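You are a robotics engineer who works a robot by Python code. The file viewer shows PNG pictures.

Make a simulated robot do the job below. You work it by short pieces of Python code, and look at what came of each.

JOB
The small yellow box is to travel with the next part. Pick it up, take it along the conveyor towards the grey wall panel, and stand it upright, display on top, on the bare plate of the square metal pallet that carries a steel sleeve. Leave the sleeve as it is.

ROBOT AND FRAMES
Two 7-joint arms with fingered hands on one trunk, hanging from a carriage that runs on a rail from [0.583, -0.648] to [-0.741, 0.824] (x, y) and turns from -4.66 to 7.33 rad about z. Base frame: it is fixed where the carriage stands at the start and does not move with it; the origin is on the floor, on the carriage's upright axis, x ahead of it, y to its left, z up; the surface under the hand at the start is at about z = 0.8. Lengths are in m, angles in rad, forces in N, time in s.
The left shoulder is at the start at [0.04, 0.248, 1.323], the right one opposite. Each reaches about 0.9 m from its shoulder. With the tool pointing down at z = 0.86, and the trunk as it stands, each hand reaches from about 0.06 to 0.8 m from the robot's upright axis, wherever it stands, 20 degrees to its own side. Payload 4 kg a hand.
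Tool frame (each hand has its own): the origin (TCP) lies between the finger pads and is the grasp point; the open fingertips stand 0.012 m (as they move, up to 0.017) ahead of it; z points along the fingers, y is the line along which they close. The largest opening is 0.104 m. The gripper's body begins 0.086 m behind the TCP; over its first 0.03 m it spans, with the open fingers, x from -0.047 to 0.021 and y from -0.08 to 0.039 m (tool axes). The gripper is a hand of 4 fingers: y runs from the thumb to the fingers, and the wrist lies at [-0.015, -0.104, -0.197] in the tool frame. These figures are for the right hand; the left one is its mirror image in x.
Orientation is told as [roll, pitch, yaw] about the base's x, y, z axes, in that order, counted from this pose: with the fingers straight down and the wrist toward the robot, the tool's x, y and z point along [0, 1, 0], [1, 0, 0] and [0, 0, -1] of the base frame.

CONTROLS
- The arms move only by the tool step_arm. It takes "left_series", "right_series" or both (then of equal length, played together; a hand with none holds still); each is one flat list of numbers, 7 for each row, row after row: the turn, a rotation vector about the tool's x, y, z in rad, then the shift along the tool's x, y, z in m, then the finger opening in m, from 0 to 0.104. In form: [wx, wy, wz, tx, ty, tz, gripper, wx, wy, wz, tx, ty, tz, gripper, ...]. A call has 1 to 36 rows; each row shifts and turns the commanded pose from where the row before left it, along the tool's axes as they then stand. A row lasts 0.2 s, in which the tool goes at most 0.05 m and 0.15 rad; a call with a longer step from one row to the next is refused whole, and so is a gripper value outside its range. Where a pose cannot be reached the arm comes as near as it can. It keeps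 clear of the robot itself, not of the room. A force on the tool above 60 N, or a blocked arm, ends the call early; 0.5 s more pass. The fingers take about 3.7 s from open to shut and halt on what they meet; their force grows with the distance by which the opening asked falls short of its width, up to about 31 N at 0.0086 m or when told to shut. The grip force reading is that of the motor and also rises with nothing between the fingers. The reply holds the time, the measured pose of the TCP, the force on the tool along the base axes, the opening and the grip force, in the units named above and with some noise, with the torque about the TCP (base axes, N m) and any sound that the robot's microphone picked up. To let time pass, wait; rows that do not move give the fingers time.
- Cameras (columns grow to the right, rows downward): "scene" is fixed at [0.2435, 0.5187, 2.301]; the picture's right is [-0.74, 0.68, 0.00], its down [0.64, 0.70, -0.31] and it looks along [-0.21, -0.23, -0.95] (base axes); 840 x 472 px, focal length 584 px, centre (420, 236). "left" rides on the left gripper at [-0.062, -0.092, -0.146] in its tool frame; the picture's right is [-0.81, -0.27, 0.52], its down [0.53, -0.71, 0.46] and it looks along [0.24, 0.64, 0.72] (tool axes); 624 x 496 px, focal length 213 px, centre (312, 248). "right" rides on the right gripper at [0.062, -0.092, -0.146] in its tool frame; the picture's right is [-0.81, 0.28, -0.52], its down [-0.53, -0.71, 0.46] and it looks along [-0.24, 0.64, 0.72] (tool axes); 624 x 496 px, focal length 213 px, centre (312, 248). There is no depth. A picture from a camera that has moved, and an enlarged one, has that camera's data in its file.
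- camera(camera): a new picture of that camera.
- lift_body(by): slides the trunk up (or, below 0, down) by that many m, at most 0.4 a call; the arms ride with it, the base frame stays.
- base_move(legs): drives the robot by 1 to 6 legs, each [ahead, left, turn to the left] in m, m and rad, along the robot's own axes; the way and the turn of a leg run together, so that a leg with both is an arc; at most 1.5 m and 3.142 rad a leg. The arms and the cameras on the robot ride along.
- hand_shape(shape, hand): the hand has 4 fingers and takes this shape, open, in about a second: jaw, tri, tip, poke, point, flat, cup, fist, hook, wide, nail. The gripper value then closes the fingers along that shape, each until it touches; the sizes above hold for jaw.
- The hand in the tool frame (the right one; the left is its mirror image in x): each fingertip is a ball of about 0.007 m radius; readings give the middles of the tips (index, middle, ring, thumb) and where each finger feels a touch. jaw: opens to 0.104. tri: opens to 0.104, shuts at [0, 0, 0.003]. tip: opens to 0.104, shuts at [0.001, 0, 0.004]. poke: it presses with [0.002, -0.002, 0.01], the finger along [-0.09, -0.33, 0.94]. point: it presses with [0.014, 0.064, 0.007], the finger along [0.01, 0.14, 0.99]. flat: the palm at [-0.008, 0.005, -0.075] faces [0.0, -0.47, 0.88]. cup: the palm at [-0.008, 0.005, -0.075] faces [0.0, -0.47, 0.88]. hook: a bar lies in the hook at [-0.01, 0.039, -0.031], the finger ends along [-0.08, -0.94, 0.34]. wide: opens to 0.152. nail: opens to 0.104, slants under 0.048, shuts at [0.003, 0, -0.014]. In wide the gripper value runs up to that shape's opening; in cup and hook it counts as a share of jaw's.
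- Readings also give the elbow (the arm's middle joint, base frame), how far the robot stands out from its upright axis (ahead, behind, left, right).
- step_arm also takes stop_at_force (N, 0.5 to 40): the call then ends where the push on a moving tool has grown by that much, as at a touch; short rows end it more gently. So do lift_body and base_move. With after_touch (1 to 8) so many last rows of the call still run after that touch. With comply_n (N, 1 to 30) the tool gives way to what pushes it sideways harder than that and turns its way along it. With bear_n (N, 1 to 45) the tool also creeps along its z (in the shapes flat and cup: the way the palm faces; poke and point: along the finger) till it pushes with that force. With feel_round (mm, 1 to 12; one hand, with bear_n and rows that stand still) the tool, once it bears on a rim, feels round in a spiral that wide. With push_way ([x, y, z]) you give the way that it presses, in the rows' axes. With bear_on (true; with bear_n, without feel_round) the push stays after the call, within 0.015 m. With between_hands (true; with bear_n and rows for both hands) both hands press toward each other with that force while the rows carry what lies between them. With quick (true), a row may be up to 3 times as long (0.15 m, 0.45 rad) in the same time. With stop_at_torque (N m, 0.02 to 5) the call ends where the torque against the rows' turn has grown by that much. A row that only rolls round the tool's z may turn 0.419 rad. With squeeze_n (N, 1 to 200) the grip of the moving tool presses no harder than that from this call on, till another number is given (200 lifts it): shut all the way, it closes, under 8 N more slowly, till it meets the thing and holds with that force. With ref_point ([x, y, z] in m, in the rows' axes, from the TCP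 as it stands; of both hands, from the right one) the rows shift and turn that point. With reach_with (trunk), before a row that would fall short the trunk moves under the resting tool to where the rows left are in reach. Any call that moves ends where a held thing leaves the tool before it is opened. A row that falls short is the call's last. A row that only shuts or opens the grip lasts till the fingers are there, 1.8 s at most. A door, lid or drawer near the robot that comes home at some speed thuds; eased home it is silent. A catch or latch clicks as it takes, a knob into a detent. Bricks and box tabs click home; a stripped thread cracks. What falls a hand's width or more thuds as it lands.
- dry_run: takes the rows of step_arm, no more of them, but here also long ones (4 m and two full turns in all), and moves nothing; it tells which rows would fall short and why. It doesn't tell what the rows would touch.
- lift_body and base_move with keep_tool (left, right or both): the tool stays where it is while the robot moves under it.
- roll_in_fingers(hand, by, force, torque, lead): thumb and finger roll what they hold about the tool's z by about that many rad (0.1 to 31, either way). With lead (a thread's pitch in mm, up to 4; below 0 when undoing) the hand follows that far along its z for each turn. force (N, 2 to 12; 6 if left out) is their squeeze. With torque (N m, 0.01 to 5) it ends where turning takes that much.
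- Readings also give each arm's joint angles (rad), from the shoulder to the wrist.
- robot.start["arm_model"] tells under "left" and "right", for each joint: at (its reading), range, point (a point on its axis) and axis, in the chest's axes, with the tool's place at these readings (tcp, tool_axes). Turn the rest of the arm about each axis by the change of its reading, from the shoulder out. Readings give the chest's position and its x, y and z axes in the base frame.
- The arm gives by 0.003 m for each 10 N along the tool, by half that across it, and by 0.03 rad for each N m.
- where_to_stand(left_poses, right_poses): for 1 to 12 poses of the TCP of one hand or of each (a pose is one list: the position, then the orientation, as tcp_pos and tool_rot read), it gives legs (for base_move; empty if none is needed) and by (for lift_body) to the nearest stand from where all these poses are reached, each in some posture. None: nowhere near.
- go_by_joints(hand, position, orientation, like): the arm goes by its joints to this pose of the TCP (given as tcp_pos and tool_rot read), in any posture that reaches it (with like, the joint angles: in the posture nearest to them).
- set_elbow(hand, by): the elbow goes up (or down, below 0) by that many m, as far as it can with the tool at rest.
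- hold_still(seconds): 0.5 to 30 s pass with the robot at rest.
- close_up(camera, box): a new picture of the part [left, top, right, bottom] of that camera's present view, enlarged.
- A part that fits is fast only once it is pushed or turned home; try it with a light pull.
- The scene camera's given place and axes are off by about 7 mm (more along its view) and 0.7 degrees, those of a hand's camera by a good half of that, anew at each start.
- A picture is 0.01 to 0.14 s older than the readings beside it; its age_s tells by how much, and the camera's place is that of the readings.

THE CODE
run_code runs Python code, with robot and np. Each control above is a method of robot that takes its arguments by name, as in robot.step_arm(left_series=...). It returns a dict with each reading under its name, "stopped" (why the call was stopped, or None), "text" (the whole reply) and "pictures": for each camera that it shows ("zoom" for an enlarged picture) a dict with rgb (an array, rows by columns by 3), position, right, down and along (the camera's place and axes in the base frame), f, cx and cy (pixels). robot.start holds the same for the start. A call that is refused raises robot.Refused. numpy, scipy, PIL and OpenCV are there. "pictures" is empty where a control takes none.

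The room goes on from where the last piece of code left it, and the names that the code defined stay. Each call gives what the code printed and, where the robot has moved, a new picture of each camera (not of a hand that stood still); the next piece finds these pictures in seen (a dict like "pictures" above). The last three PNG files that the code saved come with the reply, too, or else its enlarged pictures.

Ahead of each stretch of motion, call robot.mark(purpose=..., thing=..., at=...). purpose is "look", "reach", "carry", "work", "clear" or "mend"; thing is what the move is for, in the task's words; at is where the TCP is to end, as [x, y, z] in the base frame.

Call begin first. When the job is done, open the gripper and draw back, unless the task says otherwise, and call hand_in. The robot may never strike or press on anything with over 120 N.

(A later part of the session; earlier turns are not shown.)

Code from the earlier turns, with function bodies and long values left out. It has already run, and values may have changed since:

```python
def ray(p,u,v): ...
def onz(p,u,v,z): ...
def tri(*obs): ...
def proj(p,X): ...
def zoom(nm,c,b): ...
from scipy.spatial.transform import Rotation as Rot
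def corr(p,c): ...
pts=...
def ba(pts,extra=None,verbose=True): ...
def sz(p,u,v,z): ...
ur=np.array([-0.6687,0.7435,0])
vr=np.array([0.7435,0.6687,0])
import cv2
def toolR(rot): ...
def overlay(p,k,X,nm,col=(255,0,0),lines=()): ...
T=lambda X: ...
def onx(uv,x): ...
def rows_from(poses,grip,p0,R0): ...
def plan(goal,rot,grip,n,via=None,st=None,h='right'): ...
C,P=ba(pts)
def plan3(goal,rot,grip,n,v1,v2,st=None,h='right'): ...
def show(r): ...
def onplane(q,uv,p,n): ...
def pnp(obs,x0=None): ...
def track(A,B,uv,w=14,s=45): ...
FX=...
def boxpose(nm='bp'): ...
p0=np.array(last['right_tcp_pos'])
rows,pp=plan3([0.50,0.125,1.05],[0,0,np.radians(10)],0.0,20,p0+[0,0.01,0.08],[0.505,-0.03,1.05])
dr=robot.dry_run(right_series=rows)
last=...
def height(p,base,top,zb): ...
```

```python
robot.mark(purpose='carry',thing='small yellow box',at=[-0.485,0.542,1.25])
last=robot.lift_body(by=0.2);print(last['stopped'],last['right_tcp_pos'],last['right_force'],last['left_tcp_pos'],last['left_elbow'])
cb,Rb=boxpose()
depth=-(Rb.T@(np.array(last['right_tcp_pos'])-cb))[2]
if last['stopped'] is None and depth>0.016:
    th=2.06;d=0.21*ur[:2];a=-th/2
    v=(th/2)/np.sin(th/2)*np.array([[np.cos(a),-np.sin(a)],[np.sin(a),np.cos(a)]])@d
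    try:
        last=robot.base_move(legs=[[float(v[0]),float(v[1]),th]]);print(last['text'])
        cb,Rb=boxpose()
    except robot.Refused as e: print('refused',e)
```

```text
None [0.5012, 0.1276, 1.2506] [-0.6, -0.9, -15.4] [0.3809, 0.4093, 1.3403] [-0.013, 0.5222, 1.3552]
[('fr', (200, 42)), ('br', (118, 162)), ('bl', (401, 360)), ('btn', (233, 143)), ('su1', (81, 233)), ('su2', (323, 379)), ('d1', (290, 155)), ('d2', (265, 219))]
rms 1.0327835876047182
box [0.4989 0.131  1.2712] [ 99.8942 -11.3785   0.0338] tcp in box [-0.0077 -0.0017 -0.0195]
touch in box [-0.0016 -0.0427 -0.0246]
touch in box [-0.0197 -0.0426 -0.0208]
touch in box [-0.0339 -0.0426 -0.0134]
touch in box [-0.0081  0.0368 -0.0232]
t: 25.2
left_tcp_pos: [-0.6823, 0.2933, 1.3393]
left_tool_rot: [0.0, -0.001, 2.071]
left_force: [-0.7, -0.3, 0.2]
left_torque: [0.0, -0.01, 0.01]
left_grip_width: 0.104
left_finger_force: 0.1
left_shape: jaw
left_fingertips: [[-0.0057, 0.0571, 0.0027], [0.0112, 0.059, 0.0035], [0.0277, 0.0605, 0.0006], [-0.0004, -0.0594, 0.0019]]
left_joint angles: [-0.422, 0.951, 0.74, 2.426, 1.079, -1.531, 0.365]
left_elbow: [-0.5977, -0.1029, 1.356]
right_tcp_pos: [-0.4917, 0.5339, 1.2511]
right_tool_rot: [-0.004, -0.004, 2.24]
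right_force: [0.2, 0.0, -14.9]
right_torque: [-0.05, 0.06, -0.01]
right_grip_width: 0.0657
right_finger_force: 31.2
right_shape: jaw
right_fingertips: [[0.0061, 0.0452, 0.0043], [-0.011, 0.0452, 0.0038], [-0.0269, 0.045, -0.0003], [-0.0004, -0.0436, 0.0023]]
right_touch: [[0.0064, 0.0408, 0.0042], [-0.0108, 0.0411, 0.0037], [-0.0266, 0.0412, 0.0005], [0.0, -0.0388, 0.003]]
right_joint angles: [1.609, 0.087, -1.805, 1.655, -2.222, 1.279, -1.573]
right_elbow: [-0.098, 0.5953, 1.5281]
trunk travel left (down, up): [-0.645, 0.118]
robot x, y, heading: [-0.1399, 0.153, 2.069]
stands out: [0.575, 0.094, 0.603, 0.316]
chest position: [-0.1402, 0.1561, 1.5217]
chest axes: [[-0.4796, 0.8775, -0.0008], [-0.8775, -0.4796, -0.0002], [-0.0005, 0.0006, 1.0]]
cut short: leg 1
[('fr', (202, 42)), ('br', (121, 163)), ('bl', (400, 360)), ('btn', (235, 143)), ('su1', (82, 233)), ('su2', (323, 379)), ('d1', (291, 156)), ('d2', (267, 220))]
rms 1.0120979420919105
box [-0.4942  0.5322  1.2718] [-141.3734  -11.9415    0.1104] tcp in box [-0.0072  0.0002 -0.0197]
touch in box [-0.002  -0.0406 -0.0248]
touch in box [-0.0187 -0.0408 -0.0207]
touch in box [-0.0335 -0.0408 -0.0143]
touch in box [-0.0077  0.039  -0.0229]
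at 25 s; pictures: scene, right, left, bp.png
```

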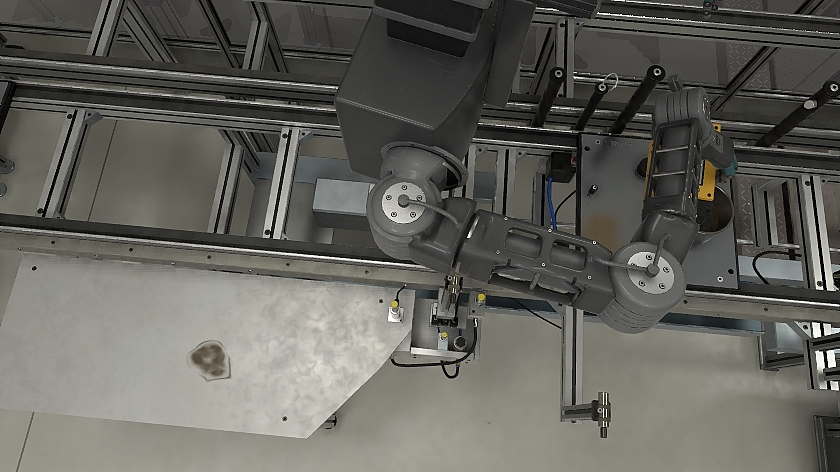

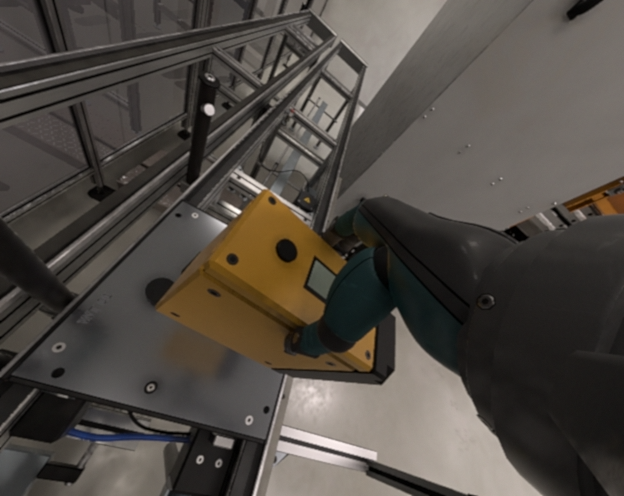

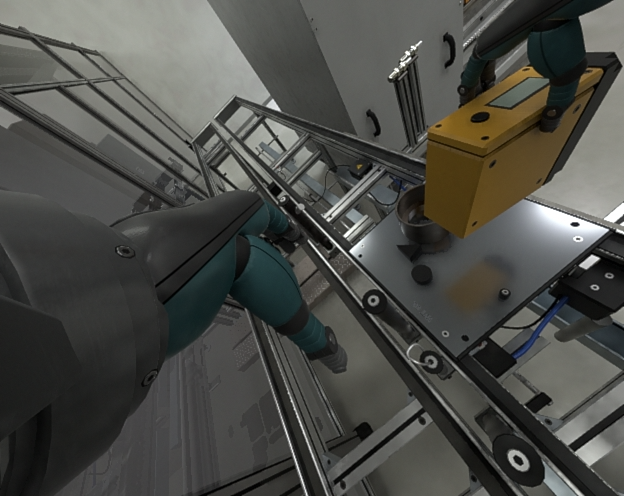

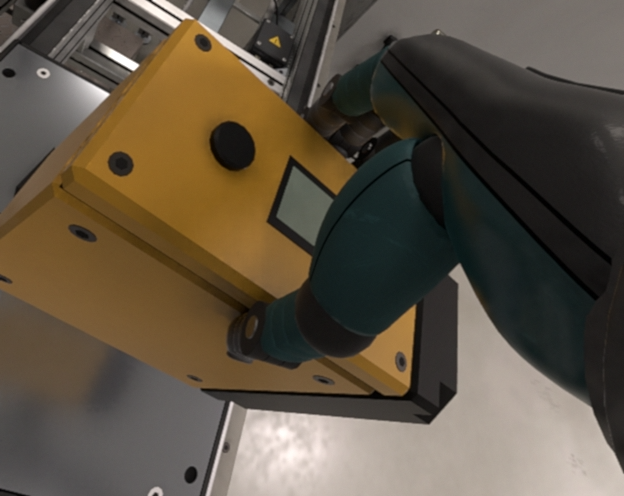

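```python
zoom('A','right',[30,270,290,477]);zoom('B','left',[390,180,624,366]);zoom('C','left',[410,40,624,250]);
R3=seen['right'];L3=seen['left'];S3=seen['scene']
```

```text
at 25 s; pictures: A.png, B.png, C.png
```

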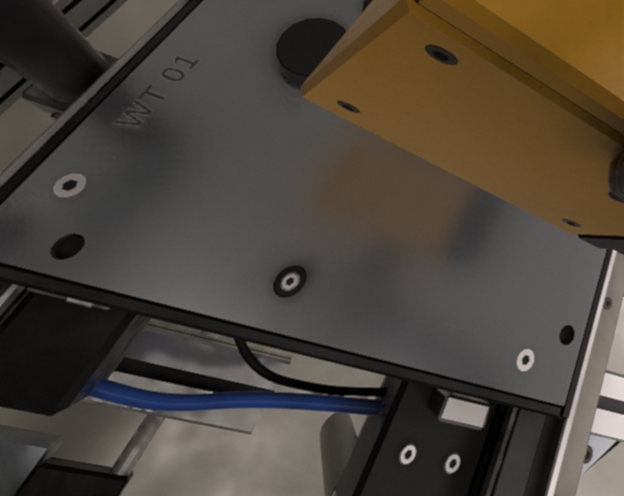

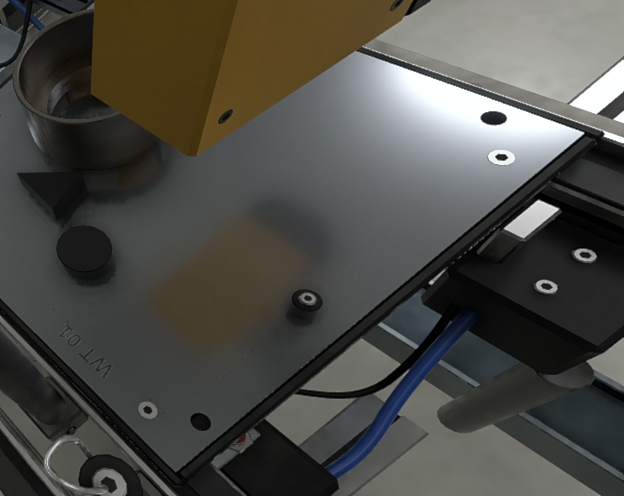

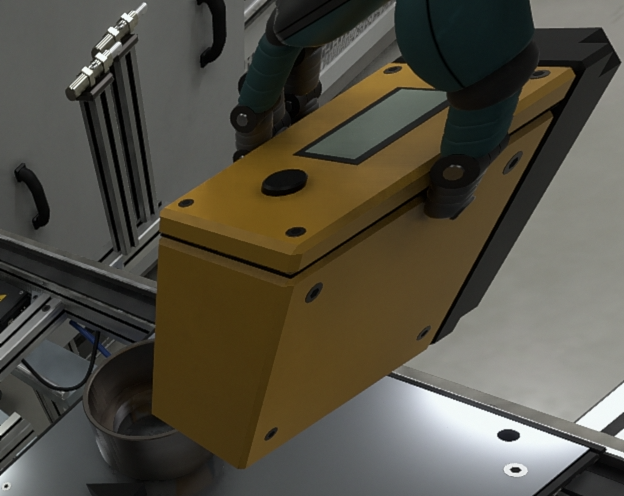

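```python
pts.update({'s1':[('s',Zc,356,48),('r',ZA,70,185),('l',ZB,148,410)],
's4':[('s',Zc,331,381),('r',ZA,526,360),('l',ZB,501,157)],
'h1':[('s',Zc,326,67),('r',ZA,68,246),('l',ZB,200,422)],
'h4':[('s',Zc,356,414),('r',ZA,567,335),('l',ZB,493,118)],
'pin':[('s',Zc,348,178),('r',ZA,290,281),('l',ZB,308,298)],
's2':[('s',Zc,708,102),('r',Zbp,43,73),('l',ZC,7,486)],
'b_fr':[('r',Zbp,203,43),('l',ZC,186,203)],'b_br':[('r',Zbp,121,163),('l',ZC,295,232)],'b_bl':[('r',Zbp,401,361),('l',ZC,539,74)],
'b_su1':[('r',Zbp,82,233),('l',ZC,314,293)],'b_su2':[('r',Zbp,323,379),('l',ZC,513,162)],
'b_sl1':[('r',ZA,348,106),('l',ZC,271,434)],'b_sl2':[('r',ZA,571,222),('l',ZC,423,333)],'b_bc':[('r',ZA,302,94),('l',ZC,244,468)],'b_bk':[('r',ZA,578,236),('l',ZC,432,345)]})
C,P=ba(pts,verbose=False);print(C)
for k in P: print(k,P[k])
ex=P['b_br']-P['b_bl']+P['b_su1']-P['b_su2']+P['b_sl1']-P['b_sl2'];ex/=np.linalg.norm(ex)
ez=P['b_su1']-P['b_sl1']+P['b_su2']-P['b_sl2'];ez-=ex*(ez@ex);ez/=np.linalg.norm(ez);ey=np.cross(ez,ex)
Rb=np.array([ex,ey,ez]).T;cb=(P['b_fr']+P['b_bl'])/2
print(cb,np.degrees(Rot.from_matrix(Rb).as_euler('ZYX')))
for k in P:
    if k.startswith('b_'): print(k,Rb.T@(P[k]-cb))
pt=np.array(last['right_tcp_pos']);print('tcp in box',Rb.T@(pt-cb))
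yb=(Rb.T@(P['b_sl2']-cb))[1]
print('black bottom',Rb.T@(onplane(corr(ZC,C['l']),(478,307),cb+yb*ey,ey)-cb),Rb.T@(onplane(corr(Zbp,C['r']),(243,409),cb+yb*ey,ey)-cb))
```

```text
{'s': array([ 0.0014, -0.0011,  0.0086, -0.0024,  0.016 , -0.0011]), 'r': array([-0.0011, -0.006 , -0.0014, -0.0011,  0.0036,  0.003 ]), 'l': array([-0.001 ,  0.0007, -0.0043,  0.005 ,  0.0041,  0.0038])}
ts_fl [ 0.517  -0.172   0.9549]
ss_ul [ 0.5183 -0.1582  0.9236]
ss_ll [ 0.5182 -0.1568  0.8227]
rail [ 0.5591 -0.3382  0.8241]
st1 [0.4951 0.1342 0.8005]
st2 [0.5416 0.1026 0.8003]
tsc [0.4564 0.3015 0.8009]
n_fl [ 0.5745 -0.209   0.9612]
n_bl [ 0.5323 -0.2511  0.9623]
n_br [ 0.4372 -0.1586  0.9621]
n_fr [ 0.4793 -0.1161  0.9607]
btn [ 0.4785 -0.1567  0.9634]
s1 [-0.6025  0.3298  0.9053]
s4 [-0.3477  0.5294  0.9054]
h1 [-0.5677  0.3236  0.9045]
h4 [-0.3419  0.564   0.9051]
pin [-0.4864  0.414   0.9322]
s2 [-0.8013  0.5845  0.9062]
b_fr [-0.5663  0.5172  1.2851]
b_br [-0.5293  0.4703  1.2855]
b_bl [-0.4266  0.5508  1.2594]
b_su1 [-0.5216  0.4629  1.2523]
b_su2 [-0.4317  0.5337  1.2301]
b_sl1 [-0.5374  0.4504  1.1516]
b_sl2 [-0.4468  0.5227  1.1275]
b_bc [-0.5532  0.4388  1.1331]
b_bk [-0.4343  0.5339  1.0982]
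[-0.4964  0.534   1.2722] [-141.7145  -11.3421   -0.1735]
b_fr [ 0.0665 -0.0301 -0.0004]
b_br [0.0666 0.0296 0.0002]
b_bl [-0.0665  0.0301  0.0004]
b_su1 [ 0.0587  0.0403 -0.0319]
b_su2 [-0.0579  0.0404 -0.0313]
b_sl1 [ 0.0586  0.0407 -0.1347]
b_sl2 [-0.0598  0.0401 -0.1355]
b_bc [ 0.0741  0.04   -0.1567]
b_bk [-0.082   0.0391 -0.161 ]
tcp in box [-0.0077  0.0031 -0.02  ]
black bottom [-0.111   0.0401 -0.1486] [-0.1111  0.0401 -0.1506]
at 25 s; pictures: none, as the robot has not moved
```

```python
zp=0.9053
e2=P['s1']-P['s4'];e2[2]=0;e2/=np.linalg.norm(e2);e1=np.array([e2[1],-e2[0],0]);print(np.degrees(np.arctan2(e2[1],e2[0])),e1)
pc=(P['s4']+P['s2'])/2;pc[2]=zp
L=lambda X:np.array([(X-pc)@e1,(X-pc)@e2])
for nm,uv in dict(c1=(311,27),c2=(729,62),c3=(753,455),c4=(307,427),pinR=(352,193),puck=(492,152),tri=(550,194),slL=(540,275),slB=(620,346),sl2=(548,238),sl3=(556,318)).items(): print(nm,L(sz(Zc,*uv,zp)))
print('pin',L(P['pin']),'h4',L(P['h4']),'s4',L(P['s4']))
F=pc-0.083*e1-0.055*e2;print('F',F)
fp=[F+a*0.099*e2+b*0.041*e1 for a,b in[(1,1),(1,-1),(-1,-1),(-1,1)]]
ln=[(fp[i],fp[(i+1)%4]) for i in range(4)]
overlay(Zc,'s',[F],'fp1',lines=ln);overlay(ZB,'l',[F],'fp2',lines=ln)
```

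```text
-141.93986730632062 [-0.6165  0.7874  0.    ]
c1 [-0.2048  0.1771]
c2 [0.1814 0.2064]
c3 [ 0.2018 -0.1677]
c4 [-0.1791 -0.206 ]
pinR [-0.1557  0.0172]
puck [-0.0325  0.0785]
tri [0.0211 0.046 ]
slL [ 0.0148 -0.0333]
slB [ 0.0865 -0.088 ]
sl2 [0.0207 0.0031]
sl3 [ 0.0301 -0.0713]
pin [-0.1669  0.0188] h4 [-0.1378 -0.1875] s4 [-0.1615 -0.1616]
F [-0.48    0.5255  0.9053]
at 25 s; pictures: fp1.png, fp2.png
```

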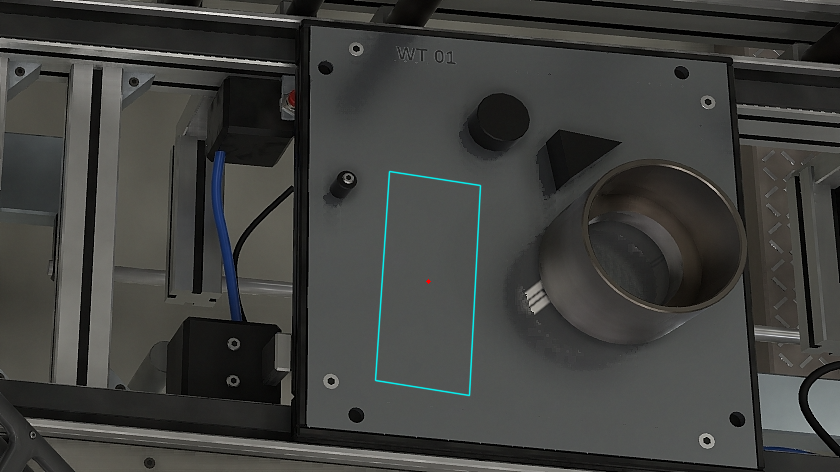

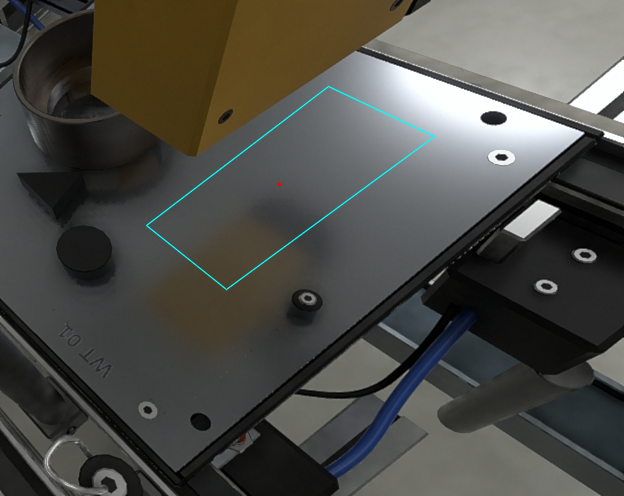

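```python
F=pc-0.076*e1-0.066*e2
yb=np.radians(222.6);bx=np.array([np.cos(yb),np.sin(yb),0]);by=np.array([-bx[1],bx[0],0])
E=F-0.0965*bx
def tcp_at(t): return E+bx*(0.107*np.cos(t)-0.14*np.sin(t))+0.001*by+np.array([0,0,0.107*np.sin(t)+0.14*np.cos(t)])
goal=tcp_at(np.radians(11.7))+[0,0,0.008];print(goal,tcp_at(0))
p0=np.array(last['right_tcp_pos'])
rows,pp=plan3(goal,[0,0,yb-np.pi/2],0.0,14,[goal[0],goal[1],1.2],[goal[0],goal[1],1.10])
dr=robot.dry_run(right_series=rows+[0,0,0,0.03,0,0.035,0]);print(dr['text'])
if 'every row is in reach' in dr['text']:
    robot.mark(purpose='carry',thing='small yellow box',at=[float(v) for v in tcp_at(0)])
    last=robot.step_arm(right_series=rows);show(last)
    cb,Rb=boxpose()
    fp=[F+a*0.0965*bx+b*0.04*by for a,b in[(1,1),(1,-1),(-1,-1),(-1,1)]];ln=[(fp[i],fp[(i+1)%4]) for i in range(4)]
    zoom('D','left',[390,130,624,366]);overlay(ZD,'l',[P['s1'],P['s4'],P['pin']],'D',lines=ln)
    zoom('E','right',[100,250,410,496]);overlay(ZE,'r',[P['s1'],P['s4'],P['pin']],'E',lines=ln)
```

```text
[-0.4602  0.5507  1.0721] [-0.4827  0.53    1.0453]
every row is in reach
right fingertips at the last pose, as now bent (base frame): [[-0.517, 0.56, 1.033], [-0.504, 0.571, 1.033], [-0.493, 0.582, 1.037], [-0.452, 0.499, 1.034]]
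t: 28.4
right_tcp_pos: [-0.4616, 0.5522, 1.0717]
right_tool_rot: [0.002, -0.003, 2.311]
right_force: [-0.4, -0.1, -14.4]
right_torque: [-0.09, 0.11, 0.04]
right_grip_width: 0.0657
right_finger_force: 30.9
right_shape: jaw
right_fingertips: [[0.0061, 0.0452, 0.0043], [-0.011, 0.0452, 0.0038], [-0.0269, 0.045, -0.0003], [-0.0004, -0.0436, 0.0023]]
right_touch: [[0.0059, 0.0408, 0.0041], [-0.011, 0.0409, 0.0035], [-0.0267, 0.0409, -0.0008], [0.0003, -0.0389, 0.0026]]
right_joint angles: [1.349, 0.105, -2.03, 1.508, -2.534, 1.009, -1.487]
right_elbow: [-0.085, 0.5902, 1.4408]
right joints allow a turn about the tool's z of: [1.571, -0.873]
trunk travel left (down, up): [-0.645, 0.118]
robot x, y, heading: [-0.1398, 0.153, 2.069]
stands out: [0.576, 0.094, 0.603, 0.327]
chest position: [-0.1402, 0.1561, 1.5216]
chest axes: [[-0.4797, 0.8774, -0.0008], [-0.8774, -0.4797, -0.0001], [-0.0005, 0.0007, 1.0]]
[('br', (123, 161)), ('bl', (397, 361)), ('btn', (236, 142)), ('su1', (83, 231)), ('su2', (320, 379)), ('sl2', (189, 377)), ('d1', (291, 156)), ('d2', (267, 220))]
rms 0.6822559640205558
box [-0.4637  0.549   1.0929] [-137.4665  -13.5838    0.5912] tcp in box [-0.0086 -0.0011 -0.0197]
touch in box [-0.0038 -0.042  -0.0245]
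touch in box [-0.0201 -0.042  -0.02  ]
touch in box [-0.0344 -0.0419 -0.0121]
touch in box [-0.0088  0.0377 -0.0228]
at 28 s; pictures: scene, right, bp.png, D.png, E.png
```

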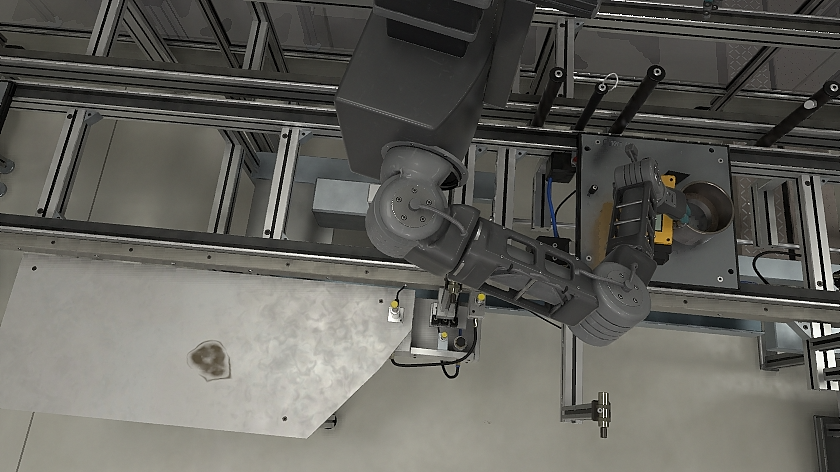

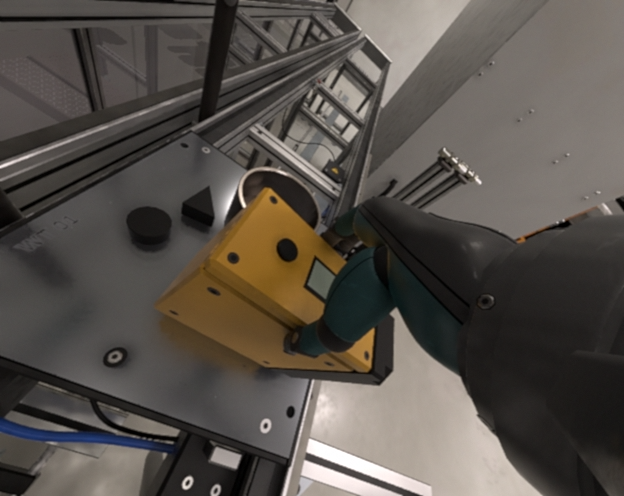

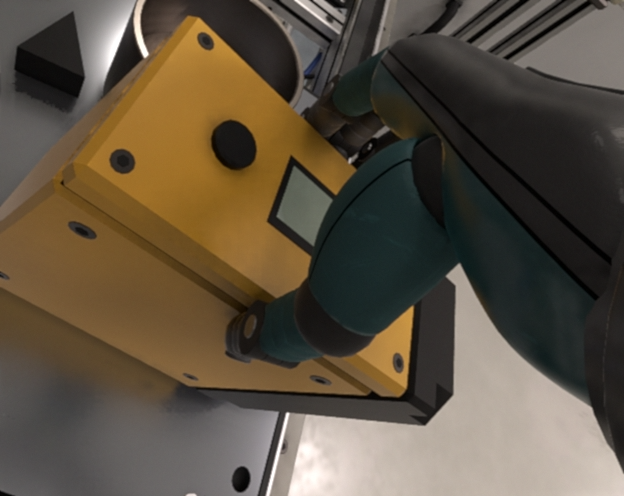

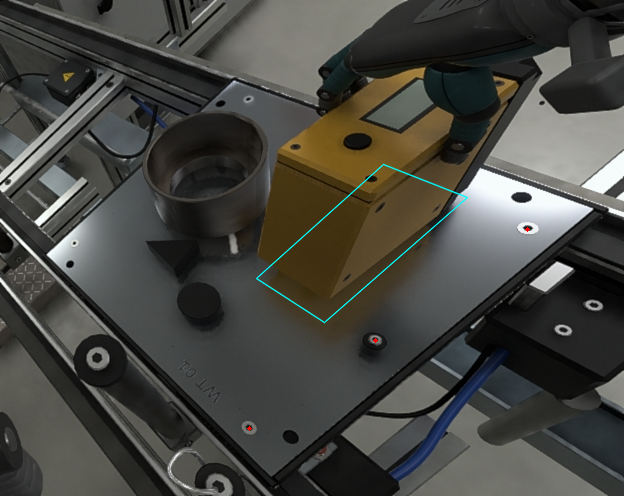

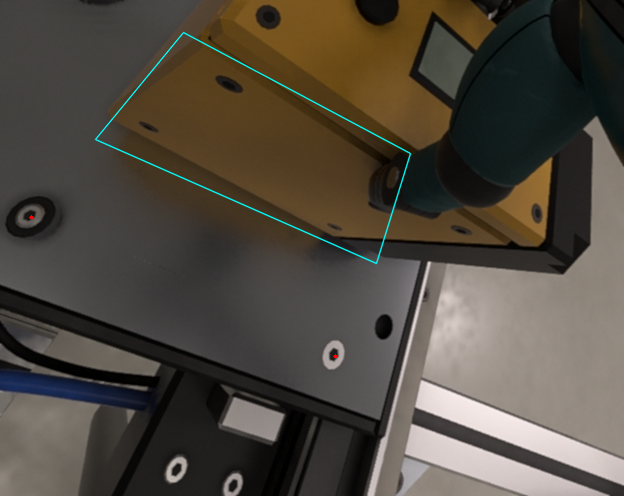

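```python
p0=np.array(last['right_tcp_pos']);R0=toolR(last['right_tool_rot'])
t0=np.radians(13.0);off=p0-tcp_at(t0);print(off);gap=off[2];off[2]=0
path=[p0-[0,0,gap*0.5],p0-[0,0,gap]]
for i,t in enumerate(np.linspace(t0,0,11)[1:]): path.append(tcp_at(t)+off-[0,0,0.0002*(i+1)])
for i in range(6): path.append(path[-1]-[0,0,0.0013])
rows=rows_from([(p,R0) for p in path],0.0,p0,R0)
robot.mark(purpose='carry',thing='small yellow box',at=[float(v) for v in tcp_at(0)+off])
last=robot.step_arm(right_series=rows,stop_at_force=13);show(last);print(last['stopped'])
zoom('F','left',[390,130,624,366]);zoom('G','right',[200,180,450,420]);
```

```text
[-0.0041 -0.0009  0.0059]
t: 31.8
right_tcp_pos: [-0.4853, 0.5284, 1.0475]
right_tool_rot: [-0.003, -0.004, 2.313]
right_force: [1.5, 1.2, -8.6]
right_torque: [0.24, -0.02, -0.01]
right_grip_width: 0.0663
right_finger_force: 30.7
right_shape: jaw
right_fingertips: [[0.0061, 0.0452, 0.0043], [-0.0112, 0.0451, 0.0026], [-0.0269, 0.045, -0.0003], [-0.0004, -0.0436, 0.0023]]
right_touch: [[0.006, 0.0413, 0.0034], [-0.0099, 0.0408, 0.0027], [-0.0274, 0.0407, -0.0001], [0.0, -0.0395, 0.0035]]
right_joint angles: [1.285, -0.007, -2.039, 1.379, -2.548, 1.007, -1.477]
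right_elbow: [-0.1156, 0.561, 1.4154]
right joints allow a turn about the tool's z of: [1.222, -0.873]
trunk travel left (down, up): [-0.645, 0.118]
robot x, y, heading: [-0.1398, 0.153, 2.069]
stands out: [0.568, 0.094, 0.602, 0.315]
chest position: [-0.1402, 0.1564, 1.5216]
chest axes: [[-0.4798, 0.8774, -0.0004], [-0.8774, -0.4798, -0.0003], [-0.0005, 0.0002, 1.0]]
stopped in row 15 (right hand): the force on the tool changed by as much as was asked; the commanded pose now lies on the row's line, as far along as the tool got
stopped in row 15 (right hand): the force on the tool changed by as much as was asked; the commanded pose now lies on the row's line, as far along as the tool got
at 32 s; pictures: scene, right, F.png, G.png
```

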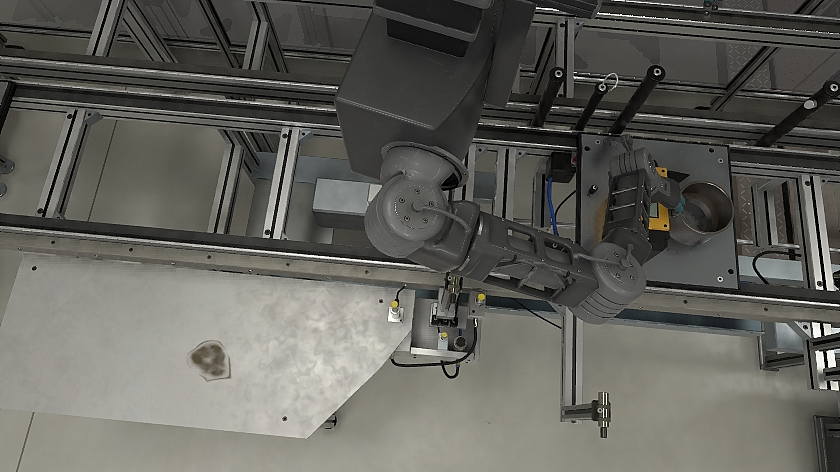

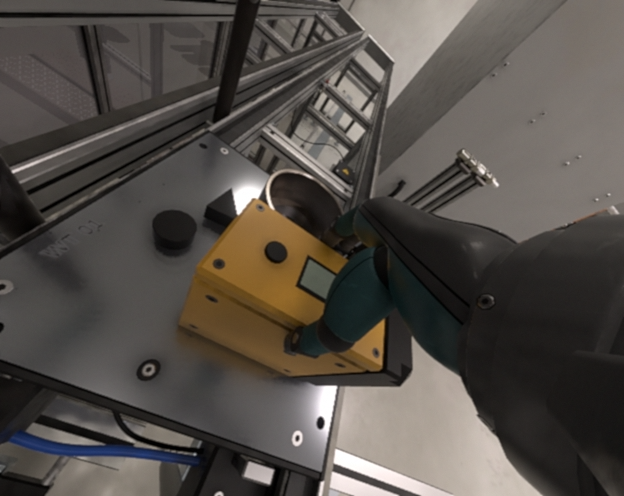

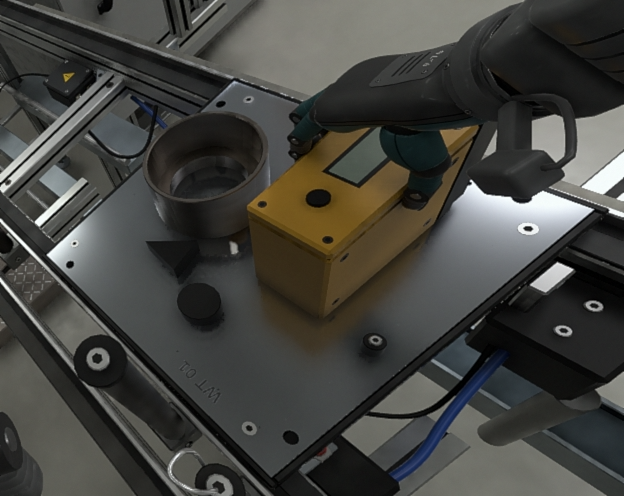

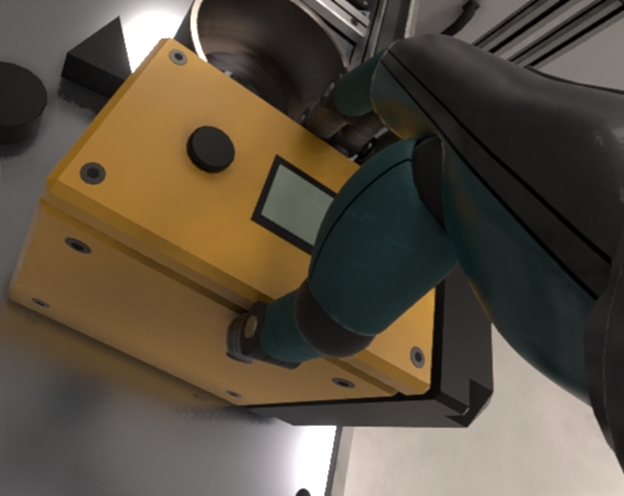

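```python
qg=corr(ZG,C['r'])
cb,Rb=pnp([(qg,k,uv) for k,uv in{'fr':(178,57),'br':(92,173),'bl':(418,357),'btn':(212,147),'su1':(78,245),'su2':(343,383),'sl1':(40,302),'sl2':(234,393),'d1':(276,154),'d2':(251,220)}.items()],np.r_[cb,Rot.from_matrix(Rb).as_rotvec()])
ang=np.degrees(Rot.from_matrix(Rb).as_euler('ZYX'));print(cb,ang)
if abs(ang[1])<1.5 and abs(ang[2])<1.5:
    p0=np.array(last['right_tcp_pos']);goal=p0+[0,0,0.17]-0.05*e1
    rows,pp=plan3(goal,None,0.104,9,p0+[0,0,0.07],p0+[0,0,0.13])
    rows=[0,0,0,0,0,0,0.104]+rows
    dr=robot.dry_run(right_series=rows);print(dr['text'])
    if 'every row is in reach' in dr['text']:
        robot.mark(purpose='clear',thing='small yellow box',at=[float(v) for v in goal])
        last=robot.step_arm(right_series=rows);show(last)
        zoom('H','left',[390,130,624,366]);zoom('I','scene',[570,125,670,290]);
```

```text
rms 0.5337686526778272
[-0.4921  0.5219  1.0678] [-137.9263   -0.0933    0.0551]
every row is in reach
right fingertips at the last pose, as now bent (base frame): [[-0.489, 0.519, 1.213], [-0.476, 0.53, 1.214], [-0.465, 0.541, 1.217], [-0.424, 0.457, 1.214]]
t: 36.4
right_tcp_pos: [-0.4535, 0.4901, 1.2166]
right_tool_rot: [-0.003, -0.004, 2.313]
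right_force: [0.1, -0.7, -0.1]
right_torque: [-0.02, -0.02, -0.01]
right_grip_width: 0.104
right_finger_force: 0.0
right_shape: jaw
right_fingertips: [[0.0058, 0.0583, 0.0036], [-0.0109, 0.059, 0.0032], [-0.028, 0.0597, 0.0007], [-0.0001, -0.0596, 0.0013]]
right_joint angles: [1.573, 0.129, -1.868, 1.843, -2.327, 1.295, -1.466]
right_elbow: [-0.0854, 0.6047, 1.5159]
right joints allow a turn about the tool's z of: [5.061, -1.047]
trunk travel left (down, up): [-0.645, 0.118]
robot x, y, heading: [-0.1398, 0.153, 2.069]
stands out: [0.522, 0.094, 0.603, 0.327]
chest position: [-0.1405, 0.1565, 1.5217]
chest axes: [[-0.4797, 0.8774, 0.0], [-0.8774, -0.4797, 0.0], [0.0, 0.0, 1.0]]
at 36 s; pictures: scene, right, H.png, I.png
```

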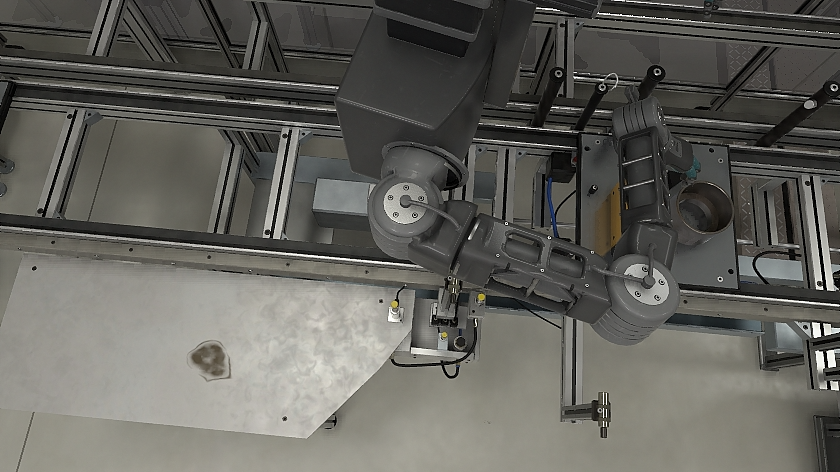

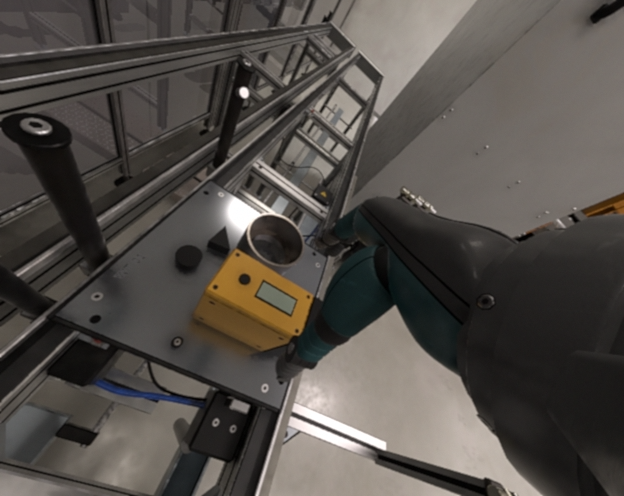

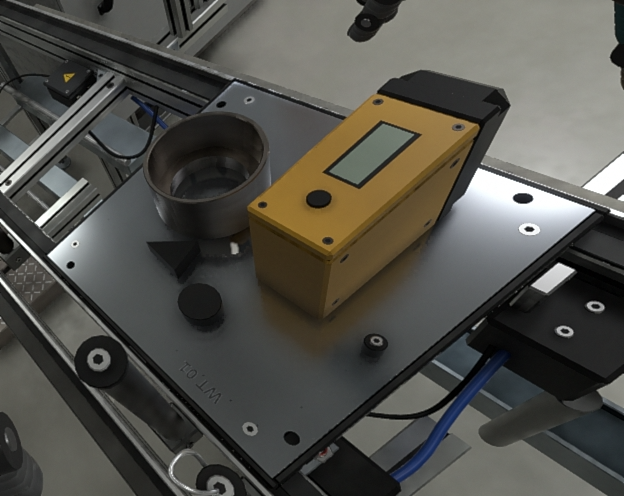

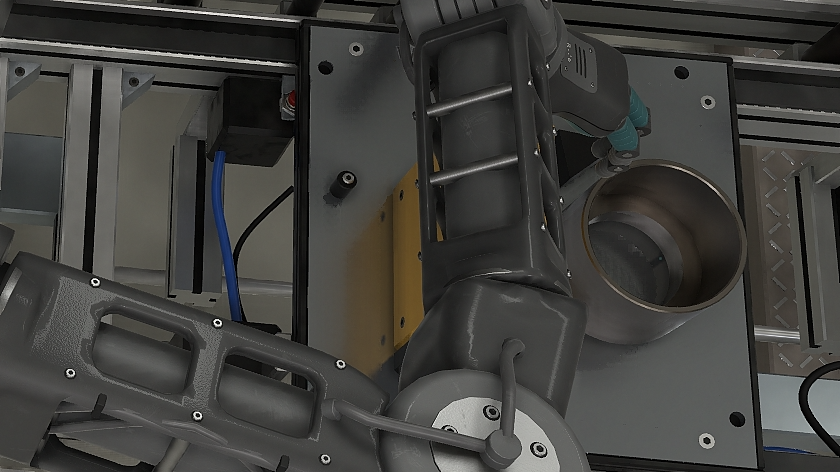

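```python
last=robot.hold_still(seconds=2)
zoom('J','left',[390,130,624,366]);zoom('K','scene',[570,125,670,290])
for uv in[(318,198),(457,127),(262,205)]: print('box',uv,track(ZH,ZJ,uv))
for uv in[(665,162),(742,245),(675,310)]: print('sleeve',uv,track(Zc,ZK,uv))
```

```text
box (318, 198) ((318, 198), 0.9989947080612183)
box (457, 127) ((457, 127), 0.9983035922050476)
box (262, 205) ((262, 205), 0.9978833198547363)
sleeve (665, 162) ((665, 162), 0.9981993436813354)
sleeve (742, 245) ((742, 245), 0.975736677646637)
sleeve (675, 310) ((675, 310), 0.9986571073532104)
at 38 s; pictures: scene, J.png, K.png
```

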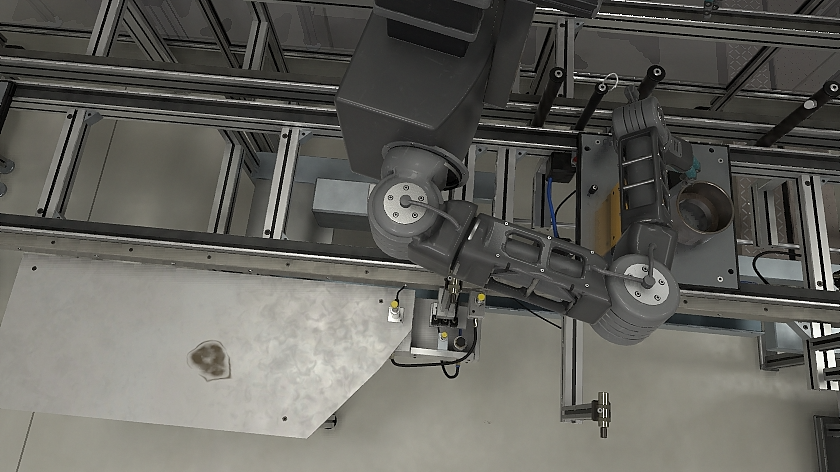

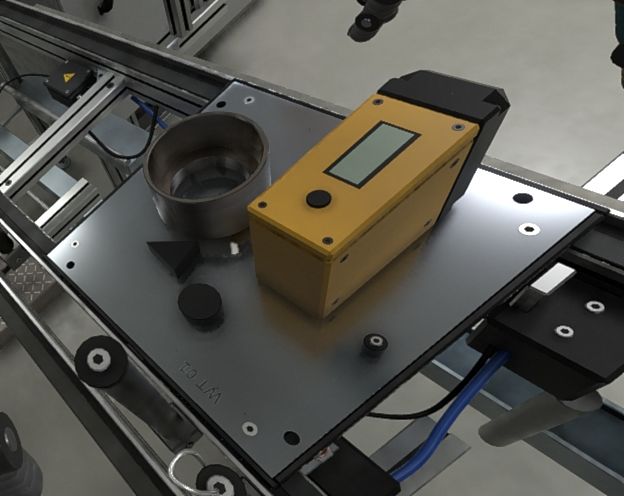

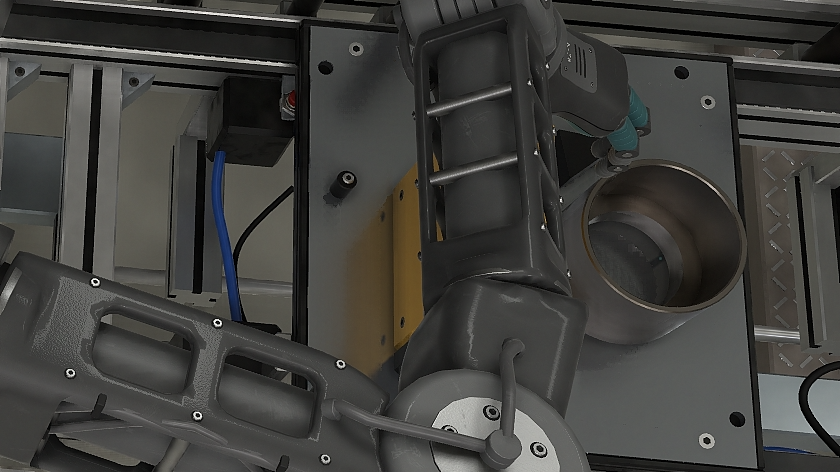

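Request:
hand_in()

```text
Handed in.
```

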